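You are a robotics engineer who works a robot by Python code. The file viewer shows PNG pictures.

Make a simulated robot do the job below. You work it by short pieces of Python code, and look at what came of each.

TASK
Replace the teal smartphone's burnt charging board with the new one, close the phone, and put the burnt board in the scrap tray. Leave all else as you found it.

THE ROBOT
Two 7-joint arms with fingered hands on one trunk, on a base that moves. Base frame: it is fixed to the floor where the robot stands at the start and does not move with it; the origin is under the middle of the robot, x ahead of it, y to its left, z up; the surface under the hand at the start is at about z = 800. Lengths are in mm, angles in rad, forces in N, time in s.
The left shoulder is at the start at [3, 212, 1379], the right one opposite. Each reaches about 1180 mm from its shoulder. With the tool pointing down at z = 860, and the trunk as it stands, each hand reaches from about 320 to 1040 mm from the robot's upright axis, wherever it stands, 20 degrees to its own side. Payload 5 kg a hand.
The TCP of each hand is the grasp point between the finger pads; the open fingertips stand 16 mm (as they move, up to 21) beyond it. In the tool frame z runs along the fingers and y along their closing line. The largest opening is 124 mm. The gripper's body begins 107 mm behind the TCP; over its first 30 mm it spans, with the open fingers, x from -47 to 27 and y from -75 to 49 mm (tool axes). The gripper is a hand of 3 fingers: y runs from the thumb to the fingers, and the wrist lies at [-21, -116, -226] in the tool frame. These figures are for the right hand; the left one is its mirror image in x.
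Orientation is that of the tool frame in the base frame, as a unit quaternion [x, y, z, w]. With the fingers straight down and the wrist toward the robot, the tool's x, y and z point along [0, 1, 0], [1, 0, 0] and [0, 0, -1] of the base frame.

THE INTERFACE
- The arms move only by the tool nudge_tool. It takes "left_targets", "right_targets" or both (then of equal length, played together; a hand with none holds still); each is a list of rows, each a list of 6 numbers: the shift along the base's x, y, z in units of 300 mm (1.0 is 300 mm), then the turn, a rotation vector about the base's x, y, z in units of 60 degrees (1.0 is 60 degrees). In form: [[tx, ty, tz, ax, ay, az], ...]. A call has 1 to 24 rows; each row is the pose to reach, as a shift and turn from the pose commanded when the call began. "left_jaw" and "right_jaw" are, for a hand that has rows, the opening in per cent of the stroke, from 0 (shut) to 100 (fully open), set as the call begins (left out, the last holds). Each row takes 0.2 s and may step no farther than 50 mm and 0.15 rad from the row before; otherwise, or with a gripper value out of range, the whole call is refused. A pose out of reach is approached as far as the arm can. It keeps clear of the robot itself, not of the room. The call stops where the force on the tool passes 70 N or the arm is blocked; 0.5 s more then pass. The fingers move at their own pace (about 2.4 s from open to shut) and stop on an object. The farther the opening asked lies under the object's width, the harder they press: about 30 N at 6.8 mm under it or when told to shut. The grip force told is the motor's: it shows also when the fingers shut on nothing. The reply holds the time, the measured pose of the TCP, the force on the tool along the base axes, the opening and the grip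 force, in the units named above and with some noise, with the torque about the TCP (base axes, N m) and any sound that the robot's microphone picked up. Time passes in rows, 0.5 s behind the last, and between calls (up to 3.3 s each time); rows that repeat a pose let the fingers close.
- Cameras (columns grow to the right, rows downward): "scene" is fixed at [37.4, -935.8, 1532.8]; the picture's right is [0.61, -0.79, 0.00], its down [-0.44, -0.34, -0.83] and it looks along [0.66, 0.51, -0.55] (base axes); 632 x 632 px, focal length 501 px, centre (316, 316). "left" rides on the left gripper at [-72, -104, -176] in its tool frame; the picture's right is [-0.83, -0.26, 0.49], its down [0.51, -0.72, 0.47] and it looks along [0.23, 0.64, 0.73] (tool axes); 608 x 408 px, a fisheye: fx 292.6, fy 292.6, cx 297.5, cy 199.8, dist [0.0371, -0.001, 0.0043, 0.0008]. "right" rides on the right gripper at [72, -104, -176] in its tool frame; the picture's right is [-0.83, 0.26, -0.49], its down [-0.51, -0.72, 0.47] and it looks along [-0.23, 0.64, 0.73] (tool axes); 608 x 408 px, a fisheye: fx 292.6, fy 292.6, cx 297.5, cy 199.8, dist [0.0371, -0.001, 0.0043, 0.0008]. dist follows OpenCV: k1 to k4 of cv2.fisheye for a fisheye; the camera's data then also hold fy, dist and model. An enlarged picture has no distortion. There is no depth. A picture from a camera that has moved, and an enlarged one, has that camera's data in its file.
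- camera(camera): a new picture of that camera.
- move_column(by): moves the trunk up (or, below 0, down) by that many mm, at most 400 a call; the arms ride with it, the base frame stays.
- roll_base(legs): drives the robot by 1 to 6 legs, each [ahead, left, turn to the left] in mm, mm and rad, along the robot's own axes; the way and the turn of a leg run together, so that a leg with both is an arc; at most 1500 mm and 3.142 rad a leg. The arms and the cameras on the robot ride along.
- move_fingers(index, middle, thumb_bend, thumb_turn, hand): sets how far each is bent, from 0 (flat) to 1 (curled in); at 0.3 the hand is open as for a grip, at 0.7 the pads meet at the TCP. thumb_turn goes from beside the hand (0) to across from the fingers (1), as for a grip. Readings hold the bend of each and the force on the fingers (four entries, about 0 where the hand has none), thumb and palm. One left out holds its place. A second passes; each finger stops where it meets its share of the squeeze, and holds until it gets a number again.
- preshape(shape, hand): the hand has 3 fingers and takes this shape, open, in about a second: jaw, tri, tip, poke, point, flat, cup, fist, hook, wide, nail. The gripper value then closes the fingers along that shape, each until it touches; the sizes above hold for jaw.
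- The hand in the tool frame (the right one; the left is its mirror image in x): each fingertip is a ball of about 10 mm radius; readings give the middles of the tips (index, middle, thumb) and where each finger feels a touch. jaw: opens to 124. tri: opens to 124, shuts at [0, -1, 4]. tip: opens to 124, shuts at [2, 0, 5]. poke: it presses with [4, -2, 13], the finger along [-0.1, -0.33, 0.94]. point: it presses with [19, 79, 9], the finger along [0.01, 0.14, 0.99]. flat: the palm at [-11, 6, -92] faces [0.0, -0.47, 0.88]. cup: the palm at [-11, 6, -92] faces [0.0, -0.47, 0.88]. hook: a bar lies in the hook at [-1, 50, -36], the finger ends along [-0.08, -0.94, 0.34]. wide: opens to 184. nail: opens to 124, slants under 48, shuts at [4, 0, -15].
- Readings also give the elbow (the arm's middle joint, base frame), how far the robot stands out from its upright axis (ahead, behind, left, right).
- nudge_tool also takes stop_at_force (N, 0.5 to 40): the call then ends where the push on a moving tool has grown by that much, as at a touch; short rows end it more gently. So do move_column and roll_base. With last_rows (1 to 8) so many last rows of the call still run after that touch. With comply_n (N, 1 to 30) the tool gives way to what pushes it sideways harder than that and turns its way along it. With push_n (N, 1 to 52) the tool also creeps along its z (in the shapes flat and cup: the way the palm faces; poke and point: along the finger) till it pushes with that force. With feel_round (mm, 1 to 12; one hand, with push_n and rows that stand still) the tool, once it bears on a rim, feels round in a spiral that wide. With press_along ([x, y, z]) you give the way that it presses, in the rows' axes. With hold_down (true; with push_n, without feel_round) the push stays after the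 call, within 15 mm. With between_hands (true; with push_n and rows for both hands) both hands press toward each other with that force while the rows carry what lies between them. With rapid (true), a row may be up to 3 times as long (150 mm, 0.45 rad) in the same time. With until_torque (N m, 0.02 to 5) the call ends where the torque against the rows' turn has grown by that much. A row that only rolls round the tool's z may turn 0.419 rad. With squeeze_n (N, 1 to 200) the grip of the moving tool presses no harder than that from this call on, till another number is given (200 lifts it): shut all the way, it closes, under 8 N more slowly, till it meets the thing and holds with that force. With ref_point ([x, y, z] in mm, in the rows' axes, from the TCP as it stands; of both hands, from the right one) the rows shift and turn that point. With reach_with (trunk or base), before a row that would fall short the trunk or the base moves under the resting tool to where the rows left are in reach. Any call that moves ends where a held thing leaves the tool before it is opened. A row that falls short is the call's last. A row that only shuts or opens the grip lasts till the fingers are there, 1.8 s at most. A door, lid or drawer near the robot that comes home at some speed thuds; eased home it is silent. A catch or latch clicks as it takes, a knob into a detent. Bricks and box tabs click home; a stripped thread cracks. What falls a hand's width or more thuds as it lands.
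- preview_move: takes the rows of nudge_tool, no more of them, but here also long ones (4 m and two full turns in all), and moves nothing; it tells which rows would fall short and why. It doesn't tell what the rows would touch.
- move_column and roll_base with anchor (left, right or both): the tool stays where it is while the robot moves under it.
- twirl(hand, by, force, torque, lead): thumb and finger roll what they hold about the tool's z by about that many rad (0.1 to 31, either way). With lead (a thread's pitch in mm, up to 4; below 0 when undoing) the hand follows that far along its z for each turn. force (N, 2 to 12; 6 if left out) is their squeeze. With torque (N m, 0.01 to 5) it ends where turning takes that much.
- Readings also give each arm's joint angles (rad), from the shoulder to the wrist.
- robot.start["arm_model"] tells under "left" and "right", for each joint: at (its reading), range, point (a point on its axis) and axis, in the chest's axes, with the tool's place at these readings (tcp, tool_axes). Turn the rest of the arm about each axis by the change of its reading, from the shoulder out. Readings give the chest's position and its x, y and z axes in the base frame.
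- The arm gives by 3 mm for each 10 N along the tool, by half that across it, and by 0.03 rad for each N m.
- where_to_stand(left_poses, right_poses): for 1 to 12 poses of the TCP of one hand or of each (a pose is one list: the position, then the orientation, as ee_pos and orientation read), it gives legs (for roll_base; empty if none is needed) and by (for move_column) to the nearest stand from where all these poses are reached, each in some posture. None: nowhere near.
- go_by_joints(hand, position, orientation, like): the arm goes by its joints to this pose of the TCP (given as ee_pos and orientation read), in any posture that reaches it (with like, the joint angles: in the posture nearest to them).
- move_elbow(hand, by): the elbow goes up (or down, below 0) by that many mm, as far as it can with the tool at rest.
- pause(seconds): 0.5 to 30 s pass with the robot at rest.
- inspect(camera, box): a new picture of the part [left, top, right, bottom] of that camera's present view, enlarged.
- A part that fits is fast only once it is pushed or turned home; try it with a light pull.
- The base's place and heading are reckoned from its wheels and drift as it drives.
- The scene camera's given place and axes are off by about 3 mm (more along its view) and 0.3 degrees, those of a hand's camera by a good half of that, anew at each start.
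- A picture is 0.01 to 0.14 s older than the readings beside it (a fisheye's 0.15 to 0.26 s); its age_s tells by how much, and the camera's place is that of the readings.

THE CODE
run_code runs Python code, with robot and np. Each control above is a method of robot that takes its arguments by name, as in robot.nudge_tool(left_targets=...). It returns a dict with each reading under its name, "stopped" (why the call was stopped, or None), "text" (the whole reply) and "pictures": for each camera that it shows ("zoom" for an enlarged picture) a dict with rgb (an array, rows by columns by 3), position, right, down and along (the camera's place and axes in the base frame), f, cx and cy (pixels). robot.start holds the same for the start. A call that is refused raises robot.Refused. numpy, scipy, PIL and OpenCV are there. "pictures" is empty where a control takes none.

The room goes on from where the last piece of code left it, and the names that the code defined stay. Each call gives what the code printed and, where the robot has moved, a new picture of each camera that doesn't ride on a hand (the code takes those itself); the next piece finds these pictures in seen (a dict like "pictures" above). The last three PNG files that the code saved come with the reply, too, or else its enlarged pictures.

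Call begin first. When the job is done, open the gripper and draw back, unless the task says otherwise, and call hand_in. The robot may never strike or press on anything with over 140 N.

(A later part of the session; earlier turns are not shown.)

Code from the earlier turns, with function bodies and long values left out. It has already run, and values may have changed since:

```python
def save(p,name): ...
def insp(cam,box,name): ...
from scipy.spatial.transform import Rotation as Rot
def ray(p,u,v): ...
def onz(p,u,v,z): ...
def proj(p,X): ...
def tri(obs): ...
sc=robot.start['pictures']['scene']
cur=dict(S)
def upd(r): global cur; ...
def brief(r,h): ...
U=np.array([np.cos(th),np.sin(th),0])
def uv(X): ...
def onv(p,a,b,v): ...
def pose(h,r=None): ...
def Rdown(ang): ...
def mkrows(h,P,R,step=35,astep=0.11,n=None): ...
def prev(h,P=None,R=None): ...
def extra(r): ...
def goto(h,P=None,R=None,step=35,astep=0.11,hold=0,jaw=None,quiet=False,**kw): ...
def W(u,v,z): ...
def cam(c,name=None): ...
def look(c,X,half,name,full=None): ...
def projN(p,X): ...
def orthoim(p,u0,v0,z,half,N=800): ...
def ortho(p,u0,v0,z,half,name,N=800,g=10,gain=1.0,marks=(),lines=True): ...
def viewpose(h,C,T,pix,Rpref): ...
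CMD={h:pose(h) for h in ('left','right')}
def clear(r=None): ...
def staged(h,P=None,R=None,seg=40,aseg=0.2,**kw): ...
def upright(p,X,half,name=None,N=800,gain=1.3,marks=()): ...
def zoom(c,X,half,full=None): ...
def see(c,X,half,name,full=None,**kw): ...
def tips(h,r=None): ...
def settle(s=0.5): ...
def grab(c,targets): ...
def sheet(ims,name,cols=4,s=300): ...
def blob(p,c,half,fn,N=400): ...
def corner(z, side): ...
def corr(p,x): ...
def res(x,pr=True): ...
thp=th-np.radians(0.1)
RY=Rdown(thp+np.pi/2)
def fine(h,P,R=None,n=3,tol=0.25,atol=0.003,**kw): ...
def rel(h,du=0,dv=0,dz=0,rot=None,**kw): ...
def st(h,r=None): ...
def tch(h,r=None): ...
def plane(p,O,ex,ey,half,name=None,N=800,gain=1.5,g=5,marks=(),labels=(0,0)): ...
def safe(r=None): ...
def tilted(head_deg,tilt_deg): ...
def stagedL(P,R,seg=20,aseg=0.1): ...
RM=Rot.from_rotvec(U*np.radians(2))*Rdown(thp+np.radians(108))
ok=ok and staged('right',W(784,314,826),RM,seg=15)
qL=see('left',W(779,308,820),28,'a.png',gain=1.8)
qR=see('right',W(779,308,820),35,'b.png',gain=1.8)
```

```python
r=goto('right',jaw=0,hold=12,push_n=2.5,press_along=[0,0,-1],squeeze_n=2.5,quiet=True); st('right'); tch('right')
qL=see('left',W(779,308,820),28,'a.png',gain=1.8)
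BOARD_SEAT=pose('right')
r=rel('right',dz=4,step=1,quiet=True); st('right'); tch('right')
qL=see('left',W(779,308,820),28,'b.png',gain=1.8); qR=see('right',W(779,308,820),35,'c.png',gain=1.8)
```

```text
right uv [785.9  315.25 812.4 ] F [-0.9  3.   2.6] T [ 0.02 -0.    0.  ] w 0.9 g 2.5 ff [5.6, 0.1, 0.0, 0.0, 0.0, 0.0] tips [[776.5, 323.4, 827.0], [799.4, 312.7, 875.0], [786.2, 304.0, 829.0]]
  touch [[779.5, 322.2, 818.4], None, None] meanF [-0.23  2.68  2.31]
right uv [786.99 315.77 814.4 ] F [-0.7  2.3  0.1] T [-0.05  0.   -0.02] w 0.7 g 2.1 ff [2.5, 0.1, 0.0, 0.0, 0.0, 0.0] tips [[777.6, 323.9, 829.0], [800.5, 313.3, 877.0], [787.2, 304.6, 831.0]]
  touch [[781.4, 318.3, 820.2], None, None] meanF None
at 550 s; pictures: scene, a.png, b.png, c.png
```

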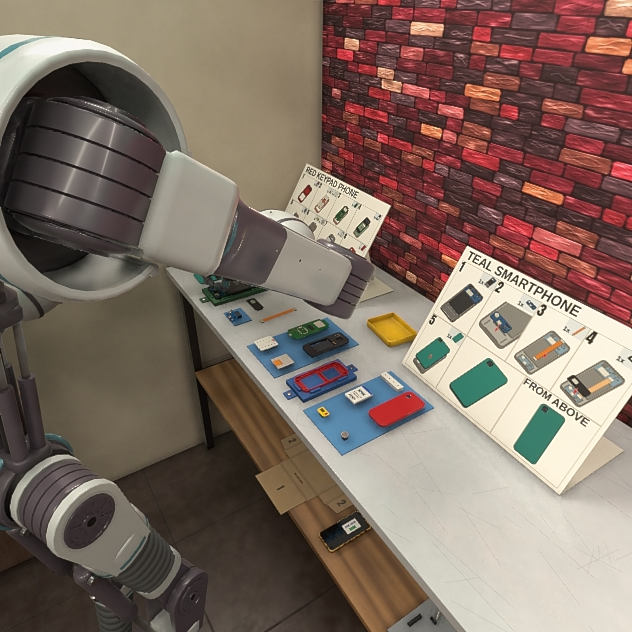

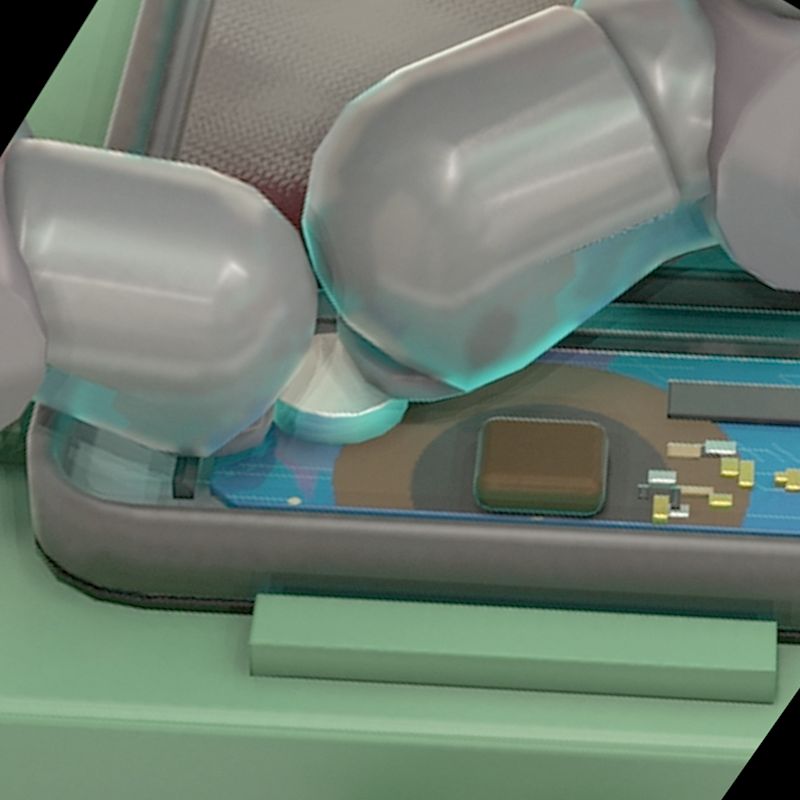

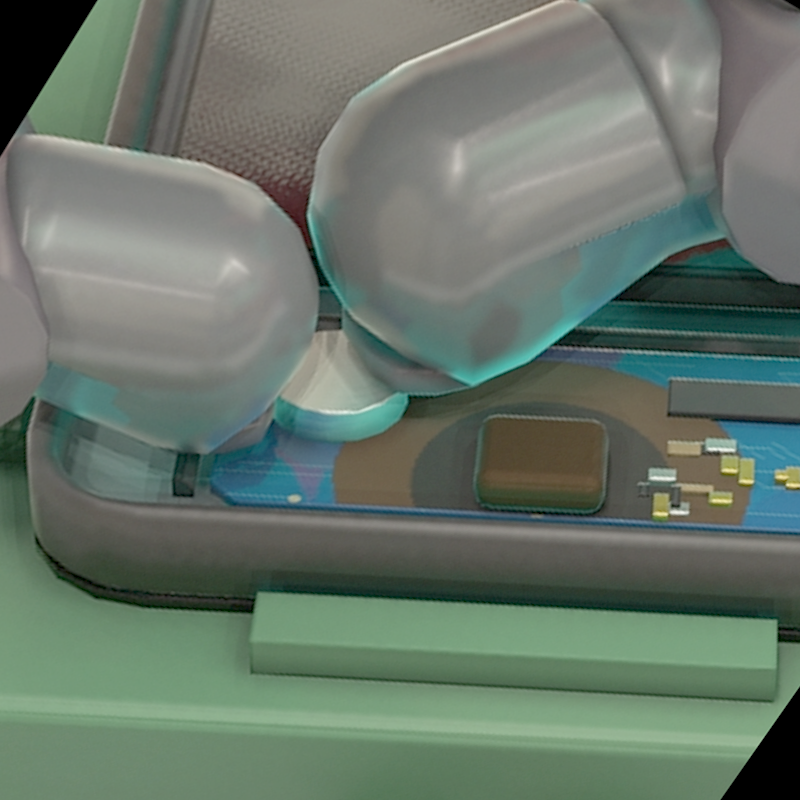

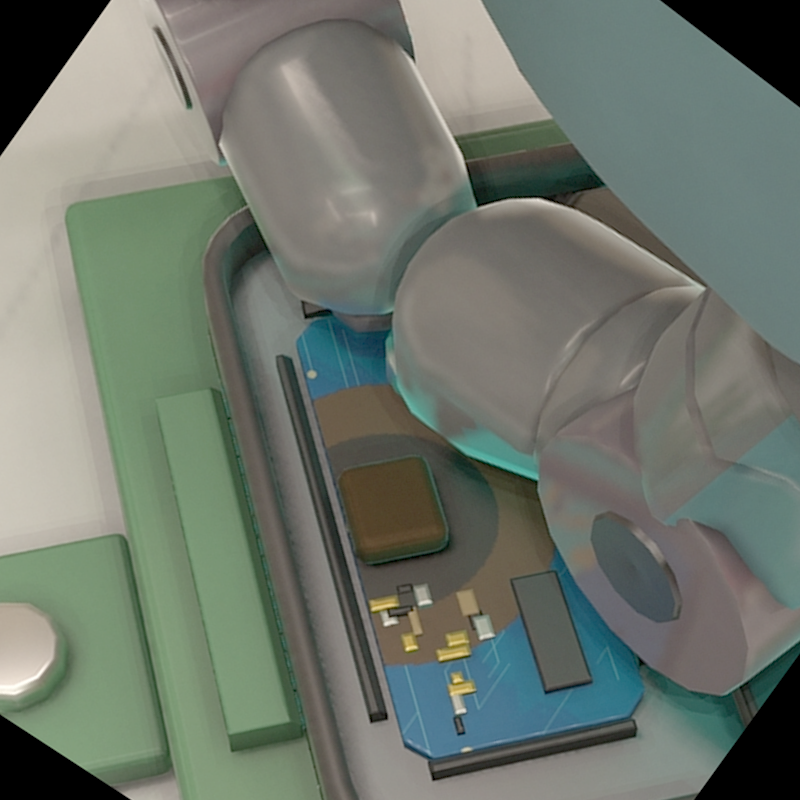

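```python
r=goto('right',jaw=8,hold=4,quiet=True); CMD['right']=pose('right')
r=rel('right',dz=5,step=2,quiet=True)
def nailR(head_deg,tilt_deg):
    R0=Rdown(thp+np.radians(head_deg)); 
    return R0*Rot.from_rotvec([-np.radians(tilt_deg),0,0])
RM=nailR(108,6.5); print(uv(RM.apply([0,1,0])))
r=goto('right',W(785.2,313.3,817.5),RM,astep=0.02,step=1,hold=1,quiet=True); st('right')
r=rel('right',dz=-9,step=0.7,stop_at_force=1.5,quiet=True); st('right'); tch('right')
r=goto('right',hold=5,push_n=2.5,press_along=[0,0,-1],quiet=True); st('right'); tch('right')
qL=see('left',W(779,308,820),28,'a.png',gain=1.8); qR=see('right',W(779,308,820),35,'b.png',gain=1.8)
```

```text
[-0.31  0.95  0.11]
right uv [785.68 311.31 817.4 ] F [ 0.4 -0.2 -0.1] T [-0.02  0.02  0.03] w 9.8 g 0.1 ff [0.1, 0.0, 0.0, 0.0, 0.1, 0.0] tips [[776.2, 321.8, 833.4], [802.2, 304.5, 873.3], [787.7, 293.5, 832.1]]
   >> stopped in row 10 (right hand): the force on the tool changed by as much as was asked; the commanded pose now lies on the row's line, as far along as the tool got
right uv [785.3  312.88 812.3 ] F [ 0.7 -0.3  0.2] T [-0.02 -0.03  0.  ] w 9.9 g 0.0 ff [0.0, 0.0, 0.0, 0.1, 0.2, 0.0] tips [[775.9, 323.4, 828.2], [801.8, 306.2, 868.2], [787.3, 295.1, 827.1]]
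  no touch meanF None
right uv [785.21 312.85 812.  ] F [-0.3  0.8  3. ] T [-0.04 -0.01  0.03] w 10.5 g 0.0 ff [0.0, 0.1, 0.1, 0.0, 2.8, 0.0] tips [[775.8, 323.4, 827.9], [801.7, 306.2, 867.9], [787.2, 295.1, 826.8]]
  touch [None, None, [791.8, 292.1, 818.4]] meanF [-0.11 -0.11  2.18]
at 558 s; pictures: scene, a.png, b.png
```

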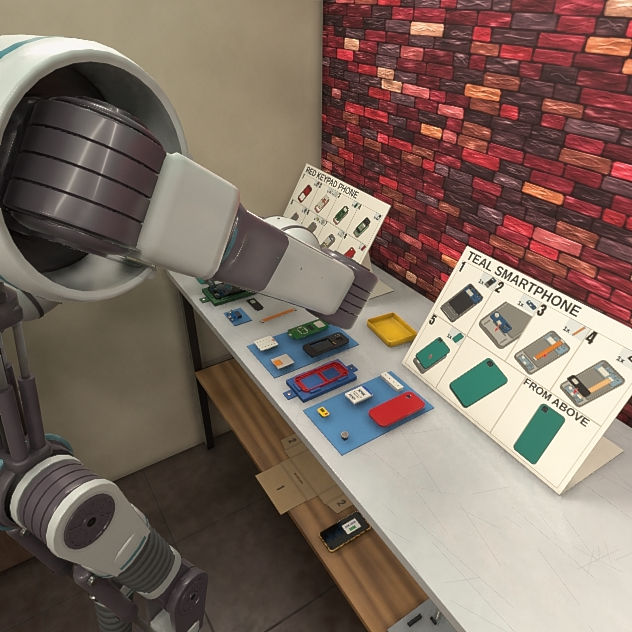

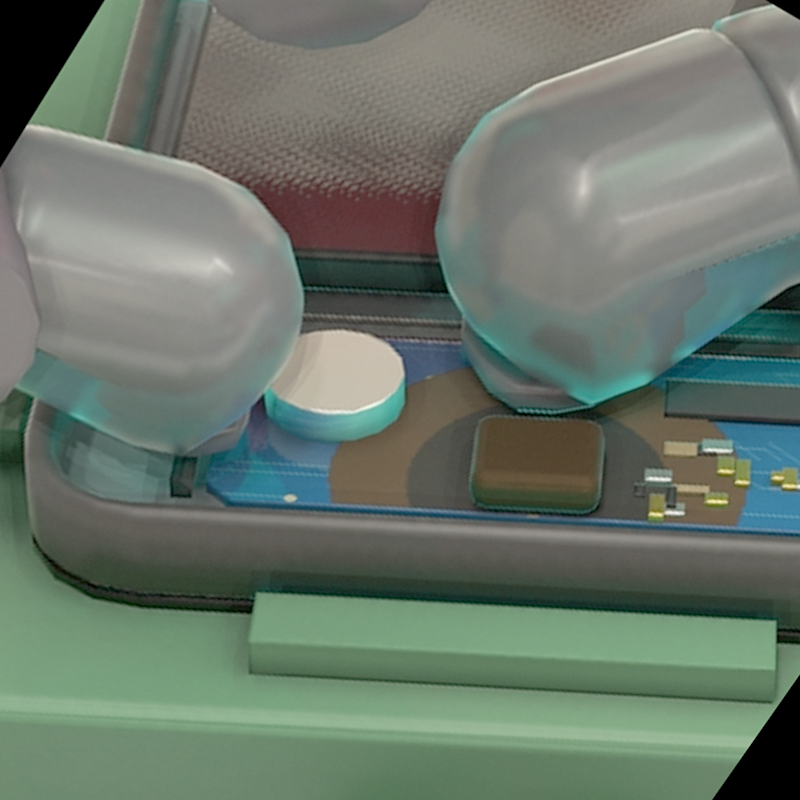

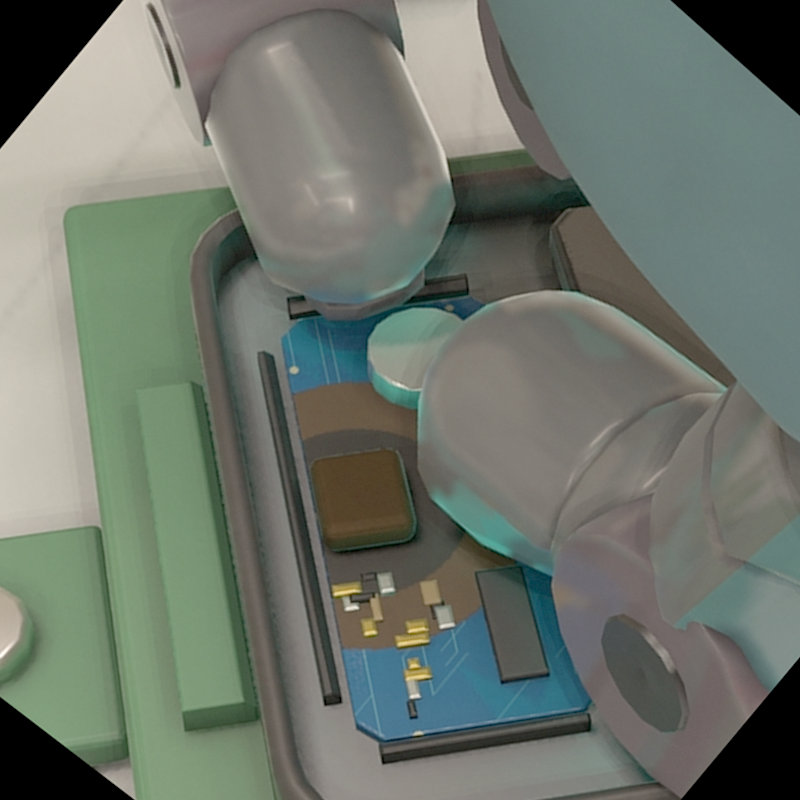

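```python
r=goto('right',jaw=0,hold=12,push_n=2.5,press_along=[0,0,-1],squeeze_n=2.5,quiet=True); st('right'); tch('right')
qL=see('left',W(779,308,820),28,'a.png',gain=1.8)
BOARD_SEAT=pose('right')
r=rel('right',dz=6,step=1,quiet=True); st('right'); tch('right')
qL=see('left',W(779,302,820),32,'b.png',gain=1.8); qR=see('right',W(779,302,820),35,'c.png',gain=1.8)
```

```text
right uv [785.33 314.5  812.3 ] F [-0.3  2.6  2.6] T [-0.    0.01  0.01] w 3.3 g 2.3 ff [5.1, 0.0, 0.0, 0.0, 1.1, 0.1] tips [[775.9, 323.4, 828.0], [801.3, 307.7, 874.6], [786.2, 301.6, 828.1]]
  touch [[779.5, 321.9, 819.6], None, [783.4, 308.4, 819.0]] meanF [-0.73  2.74  2.  ]
   >> stopped in row 6 (right hand): the held thing left the tool; the commanded pose is now the measured one
right uv [786.35 313.49 815.7 ] F [1.1 1.7 0.9] T [-0.02 -0.01 -0.01] w 2.6 g 2.9 ff [2.1, 0.0, 0.0, 0.0, 0.1, 0.0] tips [[777.5, 321.8, 831.0], [802.5, 307.1, 878.0], [787.3, 300.7, 831.6]]
  touch [[781.5, 318.3, 820.7], None, None] meanF None
at 563 s; pictures: scene, a.png, b.png, c.png
```

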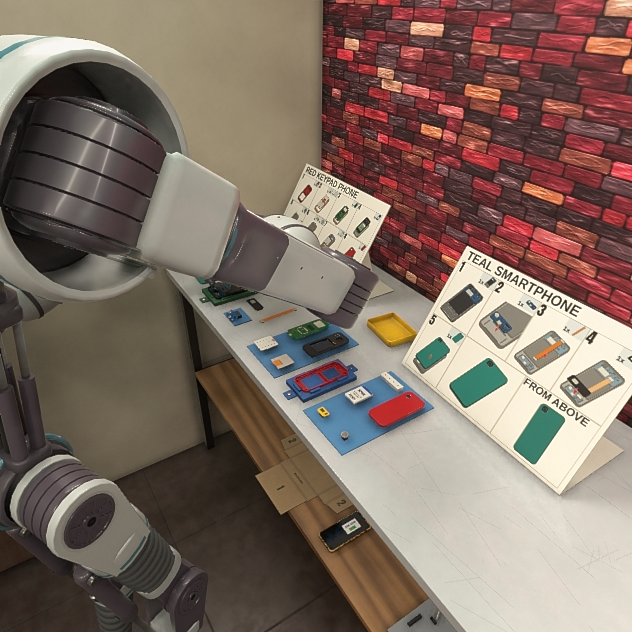

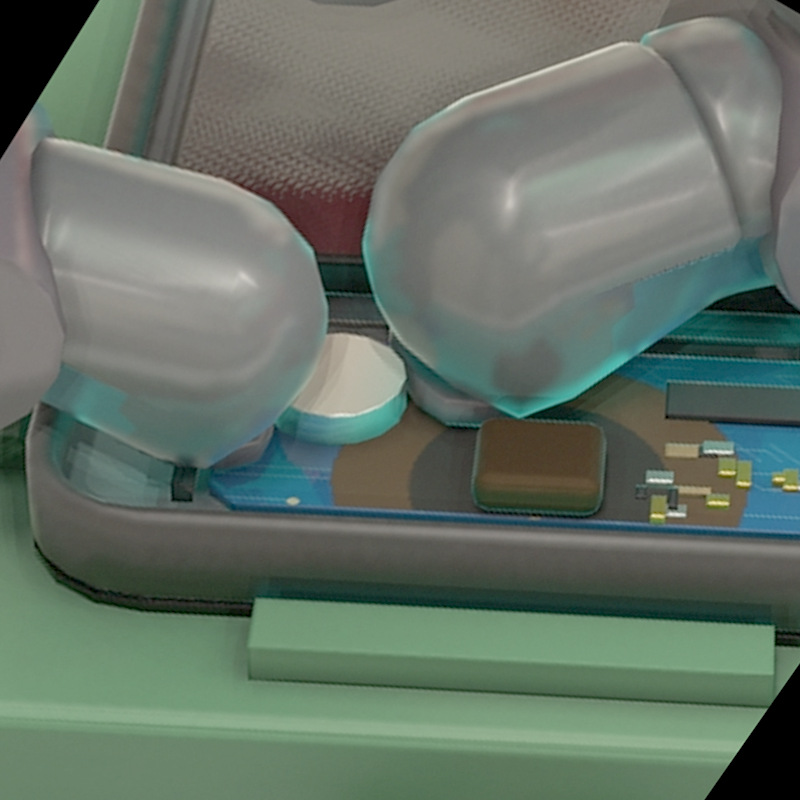

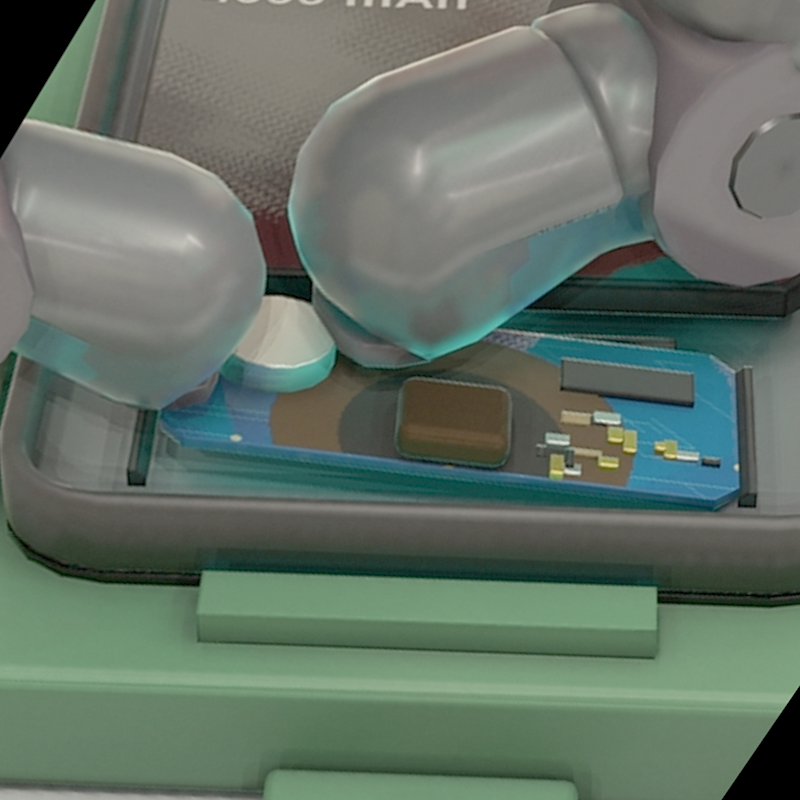

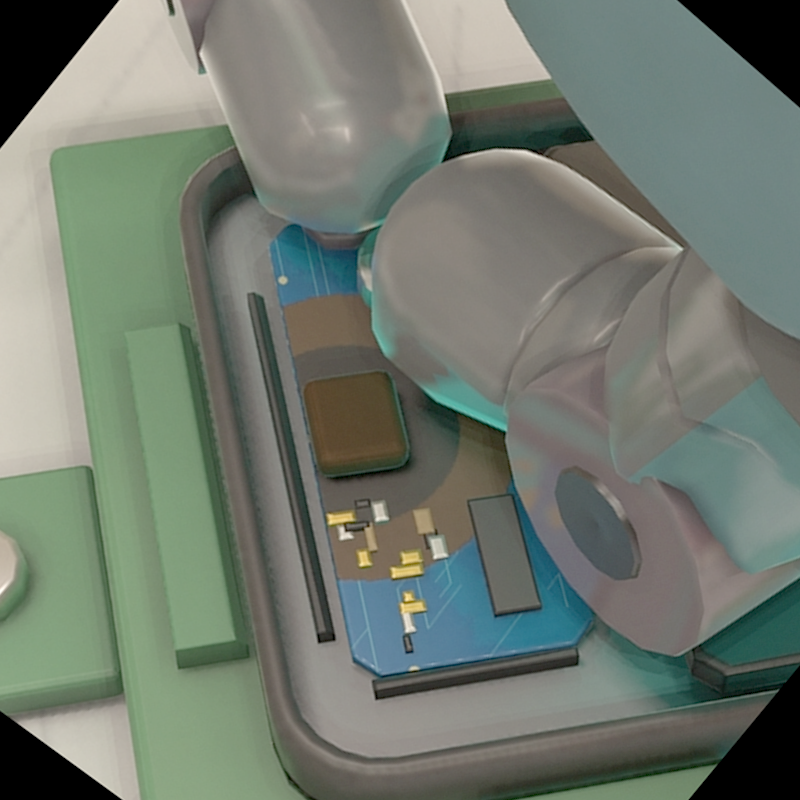

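```python
CMD['right']=pose('right')
r=rel('right',dz=-3.5,step=0.7,stop_at_force=2,quiet=True); st('right'); tch('right')
r=goto('right',jaw=0,hold=4,push_n=2,press_along=[0,0,-1],squeeze_n=2.5,quiet=True); st('right'); tch('right')
for i in range(4):
    F=uv(cur['right_mean force'])
    if F[1]<0.7: break
    r=rel('right',dv=0.7,du=-0.2,hold=3,quiet=True); st('right'); tch('right')
qL=see('left',W(779,302,820),32,'b.png',gain=1.8)
```

```text
right uv [785.98 314.21 814.3 ] F [-0.7  3.7  0.1] T [-0.04 -0.    0.01] w 2.7 g 2.0 ff [2.9, 0.0, 0.1, 0.0, 0.0, 0.0] tips [[777.1, 322.5, 829.6], [802.0, 307.4, 876.6], [786.9, 301.9, 830.3]]
  touch [[780.8, 319.2, 820.0], None, None] meanF None
   >> stopped in row 1 (right hand): the held thing left the tool; the commanded pose is now the measured one
right uv [785.93 314.62 814.4 ] F [-0.1  3.   0.4] T [-0.01  0.05  0.01] w 2.6 g 2.5 ff [2.0, 0.1, 0.0, 0.0, 0.0, 0.0] tips [[777.0, 322.9, 829.7], [801.9, 308.1, 876.7], [786.9, 302.4, 830.4]]
  touch [[781.9, 318.2, 820.6], None, None] meanF None
Traceback (most recent call last):
  File "code92", line 6, in <module>
    F=uv(cur['right_mean force'])
         ~~~^^^^^^^^^^^^^^^^^^^^
KeyError: 'right_mean force'
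at 565 s; pictures: scene
```

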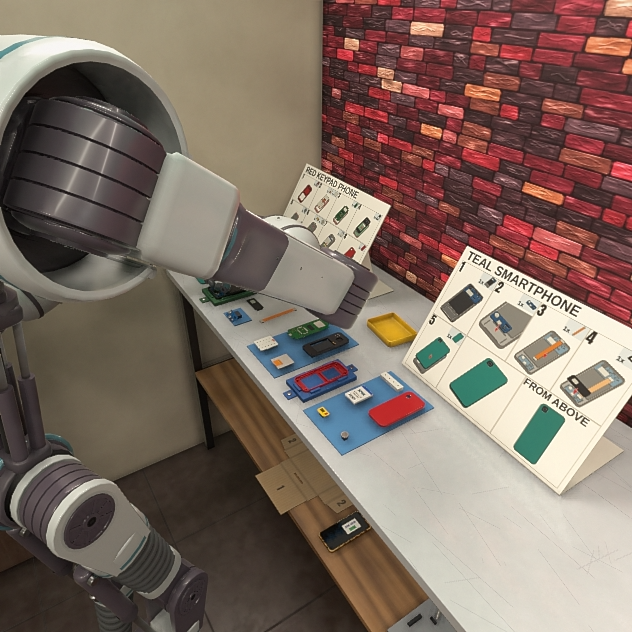

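```python
r=goto('right',jaw=6.5,hold=4,quiet=True); st('right'); CMD['right']=pose('right')
r=rel('right',dz=3,step=1.5,quiet=True)
fine('right',W(785.4,315.0,816.5),None,n=2,tol=0.6)
qL=see('left',W(779,302,820),32,'a.png',gain=1.8)
r=rel('right',dz=-8,step=0.7,stop_at_force=1.5,quiet=True); st('right'); tch('right')
r=goto('right',hold=5,push_n=2.5,press_along=[0,0,-1],quiet=True); st('right'); tch('right')
qL=see('left',W(779,308,820),28,'b.png',gain=1.8)
```

```text
right uv [786.01 314.11 814.3 ] F [0.4 0.6 0. ] T [-0.01  0.03  0.02] w 7.0 g 0.1 ff [0.0, 0.0, 0.0, 0.0, 0.0, 0.1] tips [[776.6, 323.6, 829.7], [802.3, 307.1, 869.9], [788.2, 296.6, 828.8]]
fine right [784.1  315.21 816.8 ] err [ 1.3  -0.21 -0.3 ] rot  F [ 0.37  0.14 -0.3 ] 
   >> stopped in row 8 (right hand): the force on the tool changed by as much as was asked; the commanded pose now lies on the row's line, as far along as the tool got
right uv [783.75 314.43 811.9 ] F [-0.  -0.2  0.9] T [-0.01 -0.03 -0.06] w 7.1 g 0.1 ff [0.1, 0.0, 0.1, 0.1, 0.4, 0.0] tips [[774.3, 324.0, 827.3], [800.0, 307.4, 867.5], [786.0, 296.9, 826.4]]
  touch [None, None, [789.1, 298.8, 815.9]] meanF None
right uv [783.36 314.61 811.4 ] F [ 0.1 -0.3  2.9] T [-0.03 -0.01  0.02] w 9.6 g 0.1 ff [0.0, 0.1, 0.0, 0.0, 2.3, 0.0] tips [[775.0, 325.8, 827.9], [799.7, 307.7, 867.0], [785.5, 297.0, 826.5]]
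  touch [None, None, [787.6, 298.1, 817.0]] meanF [ 0.24 -0.39  2.  ]
at 572 s; pictures: scene, a.png, b.png
```

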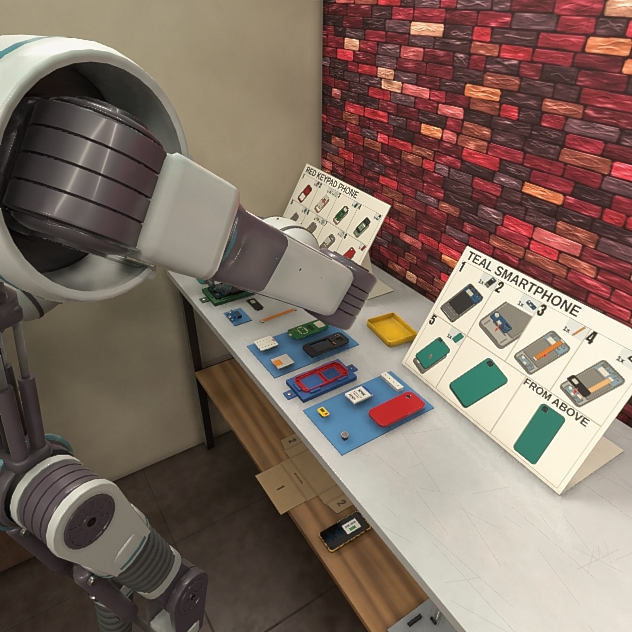

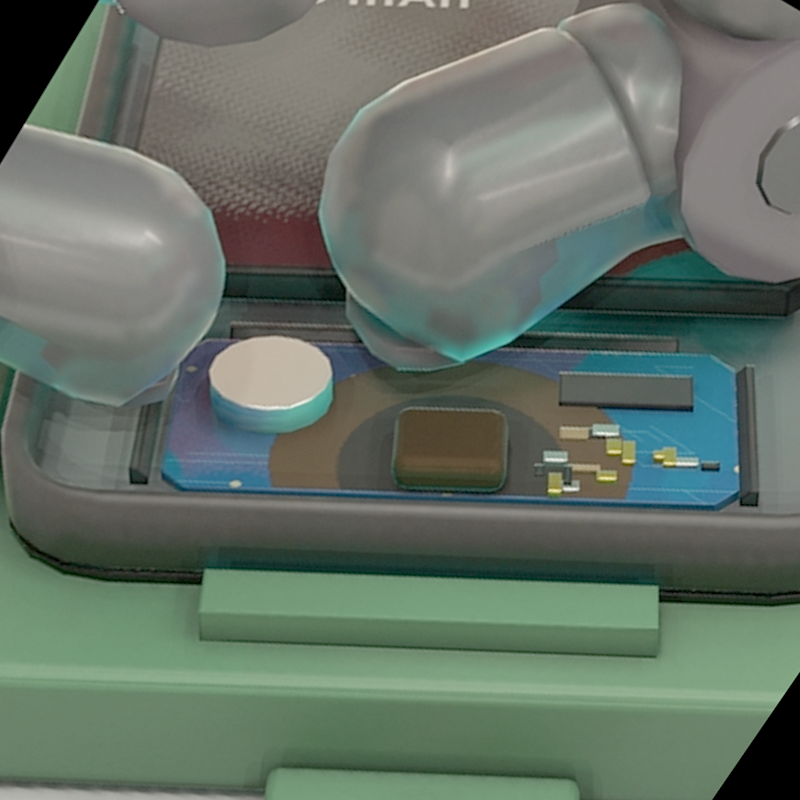

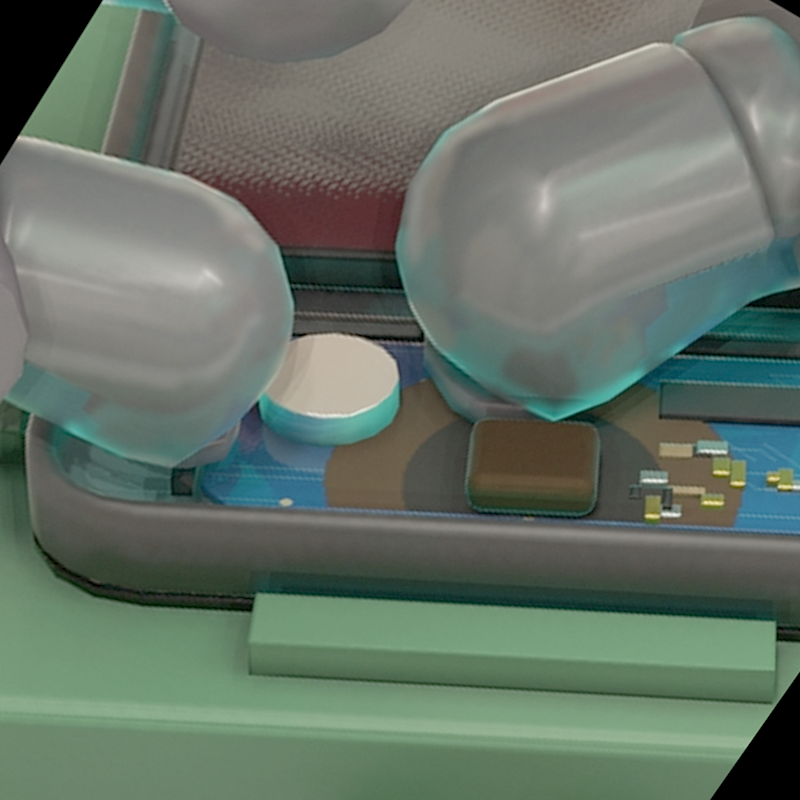

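```python
r=goto('right',jaw=0,hold=12,push_n=2,press_along=[0,0,-1],squeeze_n=3,quiet=True); st('right'); tch('right')
qL=see('left',W(779,308,820),28,'a.png',gain=1.8)
```

```text
right uv [784.72 313.84 812.4 ] F [0.5 0.5 1.9] T [0.02 0.03 0.  ] w 2.1 g 2.9 ff [4.1, 0.0, 0.1, 0.0, 2.7, 0.0] tips [[776.2, 320.8, 827.9], [799.2, 307.2, 875.7], [785.6, 300.5, 828.0]]
  touch [[779.3, 320.3, 819.2], None, [783.9, 307.4, 818.4]] meanF [0.12 0.4  1.97]
at 575 s; pictures: scene, a.png
```

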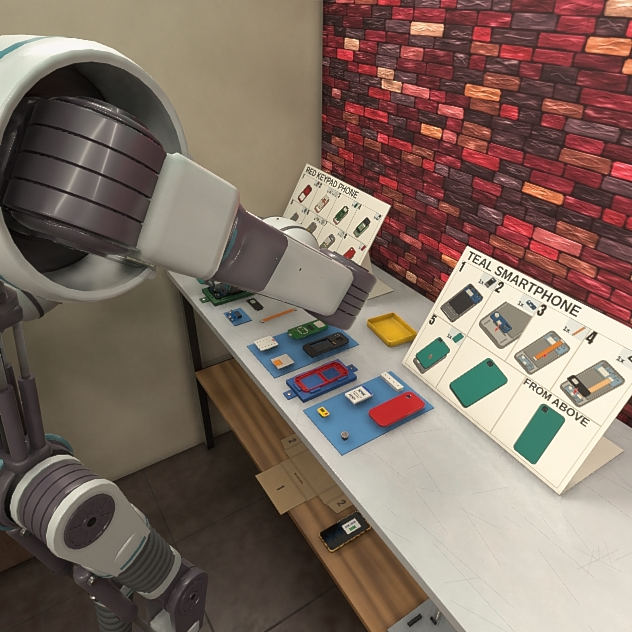

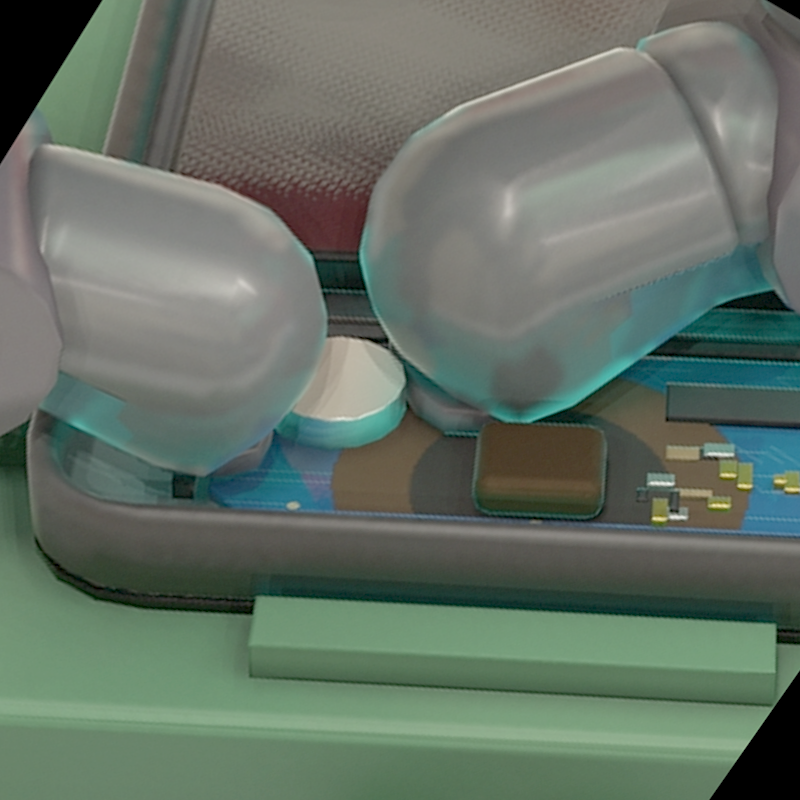

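```python
BOARD_SEAT=pose('right'); BOARD_SEAT_R=zoom('right',W(779,302,820),40)
r=rel('right',dz=6,dv=0.5,step=1,quiet=True); st('right'); tch('right')
qL=see('left',W(779,302,820),32,'a.png',gain=1.8)
if not r['stopped']:
    r=rel('right',dz=10,step=2,quiet=True); st('right'); tch('right')
qL=see('left',W(779,302,825),32,'b.png',gain=1.8); qR=see('right',W(779,302,828),35,'c.png',gain=1.8)
```

```text
right uv [784.52 315.79 817.3 ] F [-0.1  0.4  0.4] T [-0.01  0.03  0.  ] w 2.0 g 2.8 ff [2.7, 0.1, 0.0, 0.0, 2.8, 0.0] tips [[775.9, 322.7, 832.7], [798.9, 309.1, 880.7], [785.4, 302.4, 832.9]]
  touch [[780.2, 319.4, 823.2], None, [783.4, 308.2, 823.2]] meanF None
right uv [784.39 315.   826.3 ] F [ 0.9 -0.9 -0.3] T [ 0.    0.   -0.01] w 2.0 g 2.8 ff [2.8, 0.1, 0.1, 0.0, 2.8, 0.1] tips [[775.8, 321.9, 841.7], [798.8, 308.3, 889.7], [785.3, 301.6, 841.9]]
  touch [[779.9, 318.3, 832.4], None, [782.6, 309.1, 832.4]] meanF None
at 578 s; pictures: scene, a.png, b.png, c.png
```

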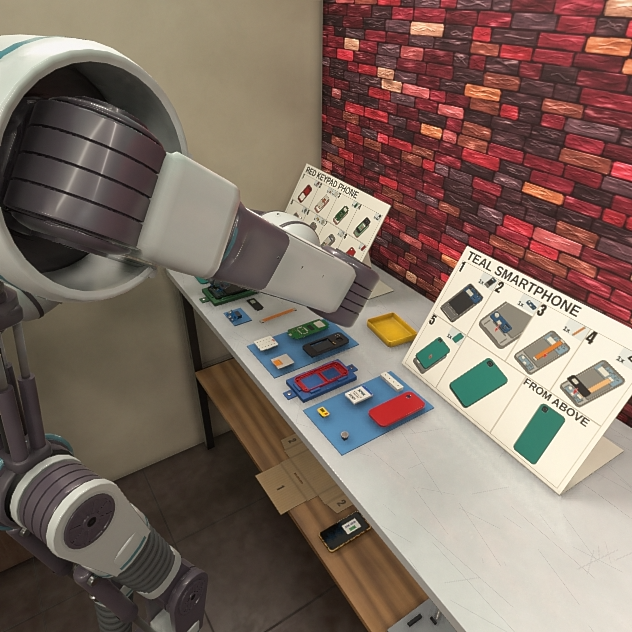

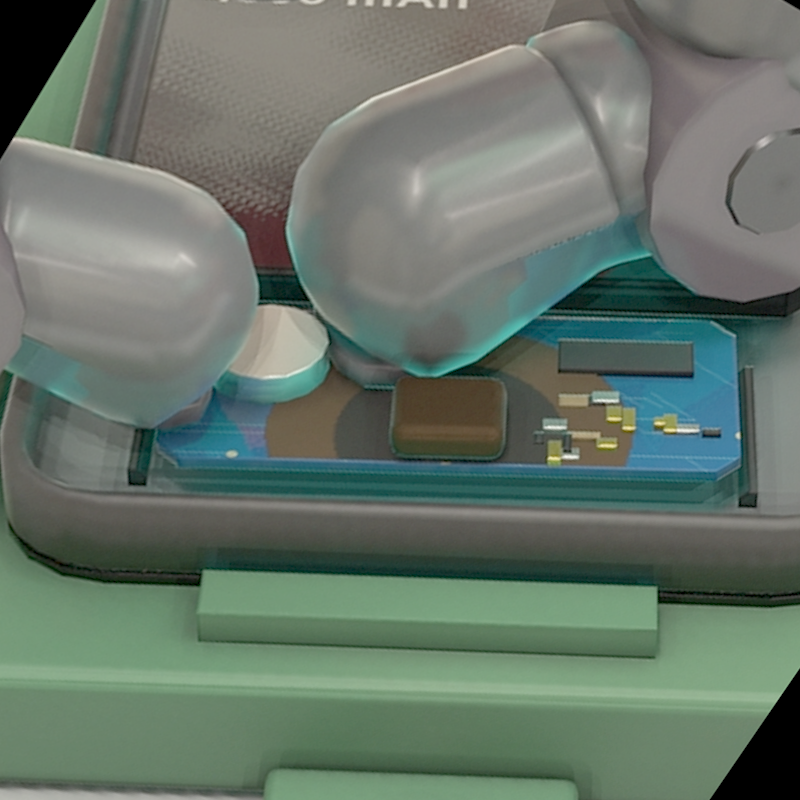

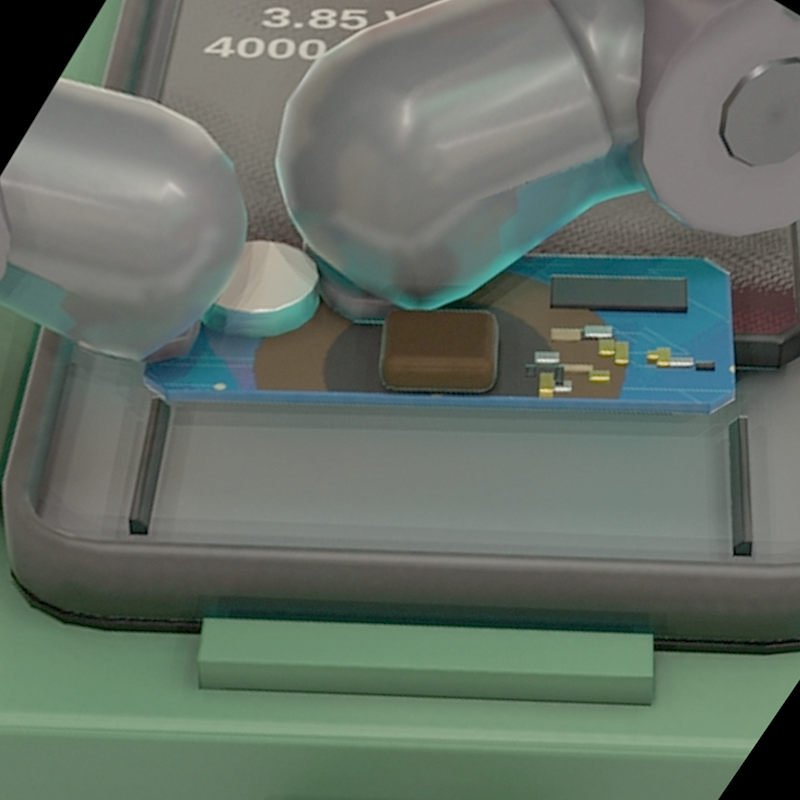

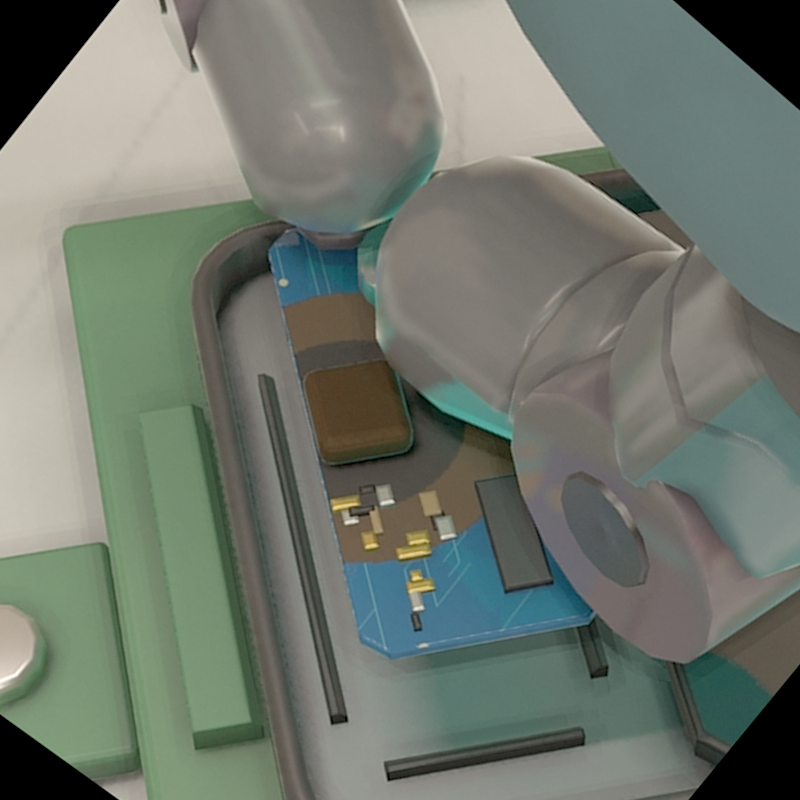

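```python
r=rel('right',dz=30,step=5,quiet=True)
ok=staged('right',W(850,150,865),nailR(80,6.5),seg=40,aseg=0.15)
ok=ok and staged('right',W(980,-60,870),nailR(35,6.5),seg=40,aseg=0.15); settle(); st('right')
p=cam('right','a.png'); zz=zoom('right',W(1075,-90,808),130,p); ortho(zz,1070,-100,812,120,'b.png',g=20)
```

```text
t=583.9 right pos=[ 849.3 -160.   864. ] q=[0.263, 0.963, 0.057, 0.015] F=[-0.9, -0.4, 0.0] T=[0.02, -0.01, 0.05] w=2.0 g=3.4 stop=None uv [851.03 150.54 864.  ] elb [ 811. -436. 1086.]
t=590.0 right pos=[ 897.  -401.6  870.1] q=[0.611, 0.79, 0.046, 0.037] F=[0.7, 0.3, 0.7] T=[0.02, -0.03, 0.01] w=2.0 g=3.3 stop=None uv [981.05 -58.61 870.1 ] elb [ 754. -584. 1097.]
right uv [980.72 -58.3  869.9 ] F [-0.5 -0.5  0.4] T [-0.04 -0.    0.03] w 2.0 g 3.1 ff [2.8, 0.1, 0.0, 0.1, 2.7, 0.0] tips [[984.7, -48.1, 885.4], [978.1, -74.0, 933.2], [968.1, -63.1, 885.4]]
at 590 s; pictures: scene, a.png, b.png
```

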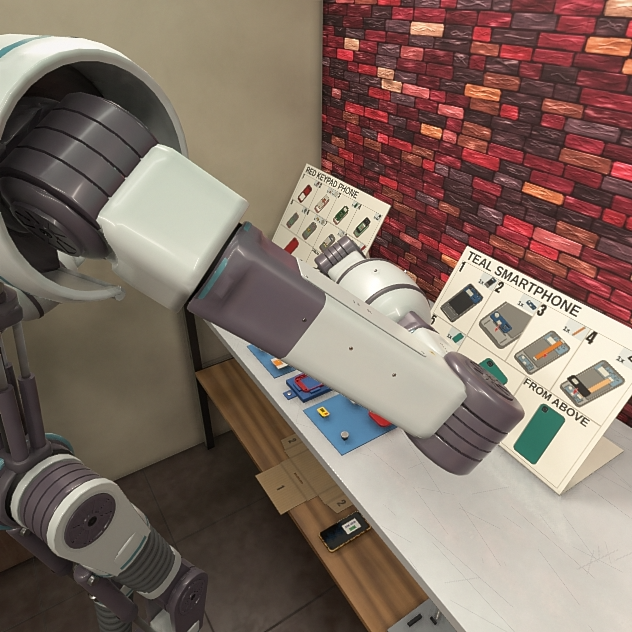

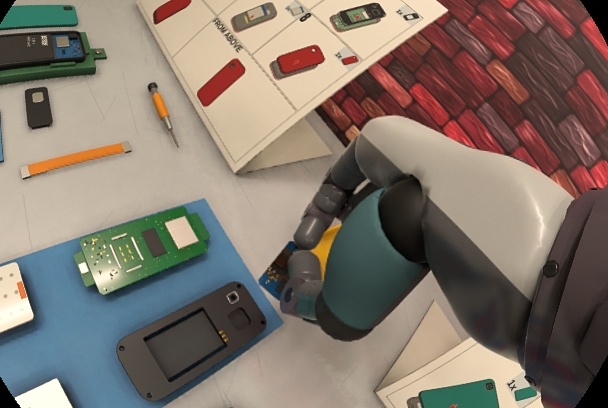

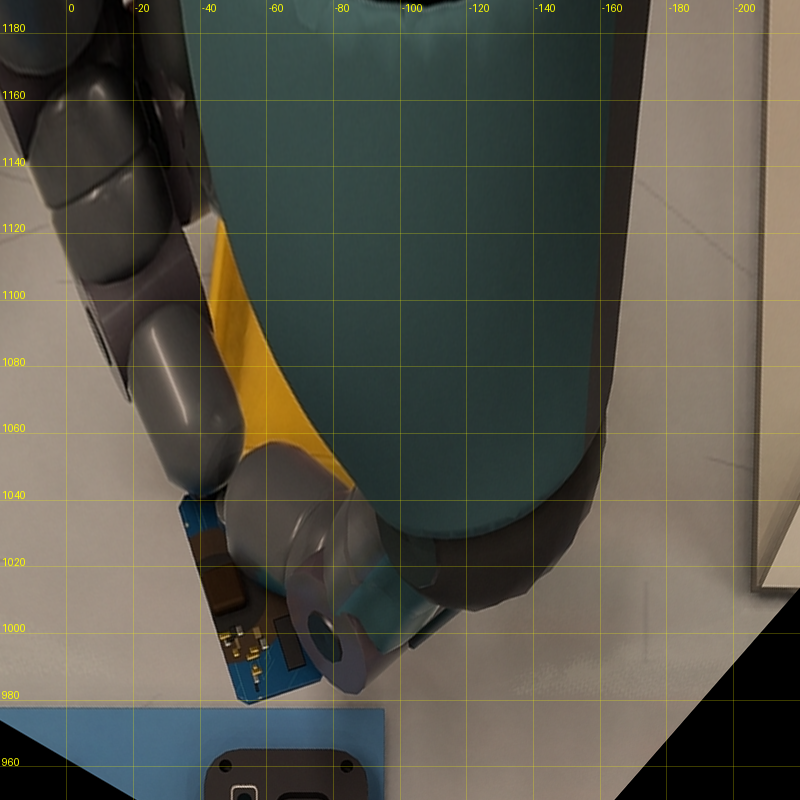

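```python
cs=[uv(onz(sc,*ab,815)) for ab in [(367.2,321.1),(392.8,312.6),(416.6,333.2),(390.9,342.3)]]; print(cs,np.mean(cs,0))
p=cam('left','a.png'); q=see('left',W(1080,-90,815),110,'b.png',p)
RT=nailR(30,6.5)
PT=W(1092,-88,835)
for nm,t in dict(wrist=[-21,-116,-226],body=[-47,-75,-107],body2=[-47,-100,-170],thumbk=[0,-50,-20],idxk=[4,55,-45]).items(): print(nm,uv(PT-W(0,0,30)+RT.apply(t)))
prev('right',PT,RT)
```

```text
[array([1037.46,  -28.47,  815.  ]), array([1118.52,  -31.83,  815.  ]), array([1109.15, -135.83,  815.  ]), array([1031.25, -131.96,  815.  ])] [1074.09  -82.02  815.  ]
wrist [ 980.38 -176.41 1016.42]
body [1040.33 -171.93  902.82]
body2 [1012.61 -187.87  962.59]
thumbk [1046.97 -113.89  819.21]
idxk [1132.96  -59.83  855.94]
every row is in reach
right fingertips at the last pose, as now bent (base frame): [[999.0, -460.0, 849.0], [982.0, -481.0, 897.0], [977.0, -467.0, 849.0]]
at 590 s; pictures: scene, a.png, b.png
```

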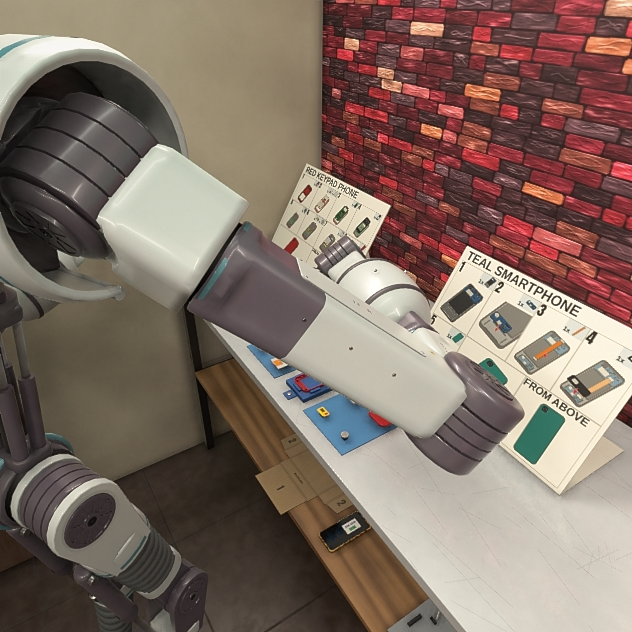

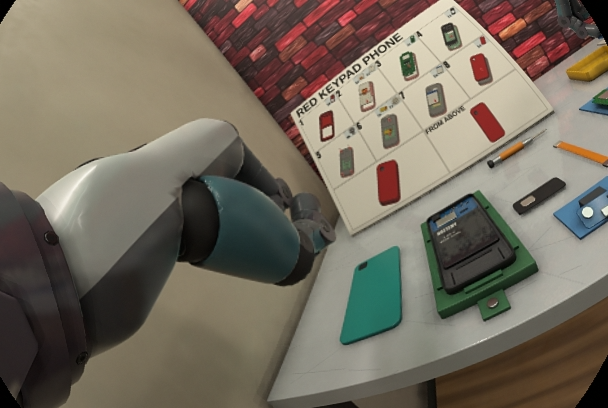

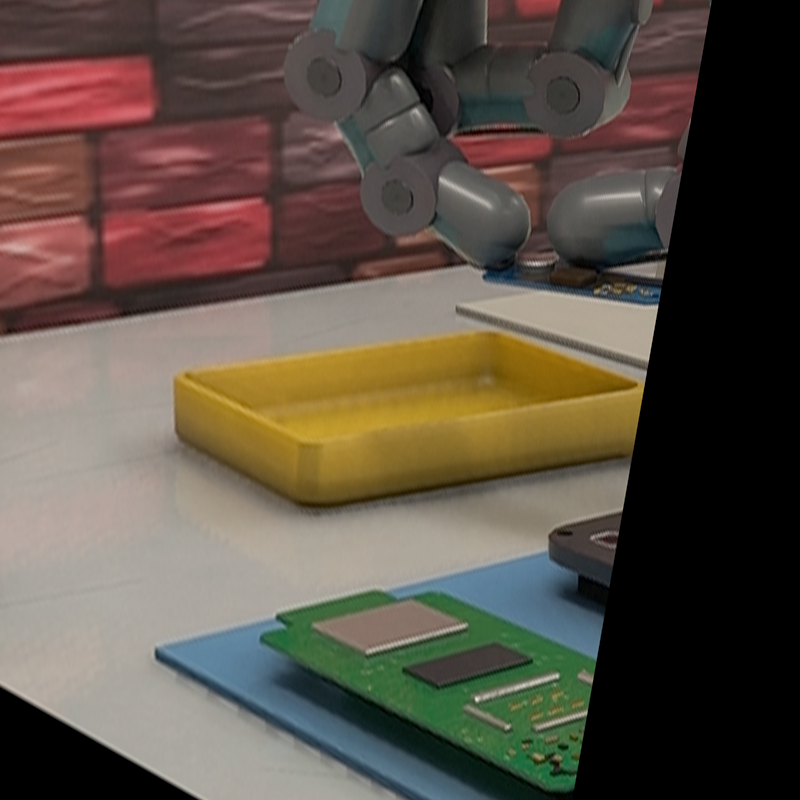

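```python
RT=nailR(45,4)
ok=staged('right',W(1089,-80,850),RT,seg=25)
r=goto('right',W(1089,-80,826),RT,step=4,stop_at_force=3); st('right')
q=see('left',W(1080,-80,825),80,'a.png'); p=cam('right','b.png')
```

```text
t=595.0 right pos=[ 991.6 -458.8  848.1] q=[0.541, 0.84, 0.031, 0.02] F=[1.1, 0.9, -0.8] T=[0.03, -0.02, 0.04] w=2.1 g=3.0 stop=None uv [1089.76  -78.68  848.1 ] elb [ 788. -566. 1132.]
t=596.6 right pos=[ 991.  -458.3  825.5] q=[0.541, 0.84, 0.031, 0.02] F=[0.6, -0.4, 0.3] T=[-0.01, 0.01, 0.01] w=2.1 g=3.0 stop=None uv [1089.02  -78.42  825.5 ] elb [ 791. -561. 1121.]
right uv [1089.02  -78.42  825.5 ] F [ 0.7 -0.2  0.3] T [-0.01  0.01  0.01] w 2.1 g 3.0 ff [2.7, 0.0, 0.0, 0.0, 2.8, 0.1] tips [[1091.6, -67.2, 840.6], [1091.3, -92.4, 889.3], [1077.9, -84.9, 841.5]]
at 597 s; pictures: scene, a.png, b.png
```

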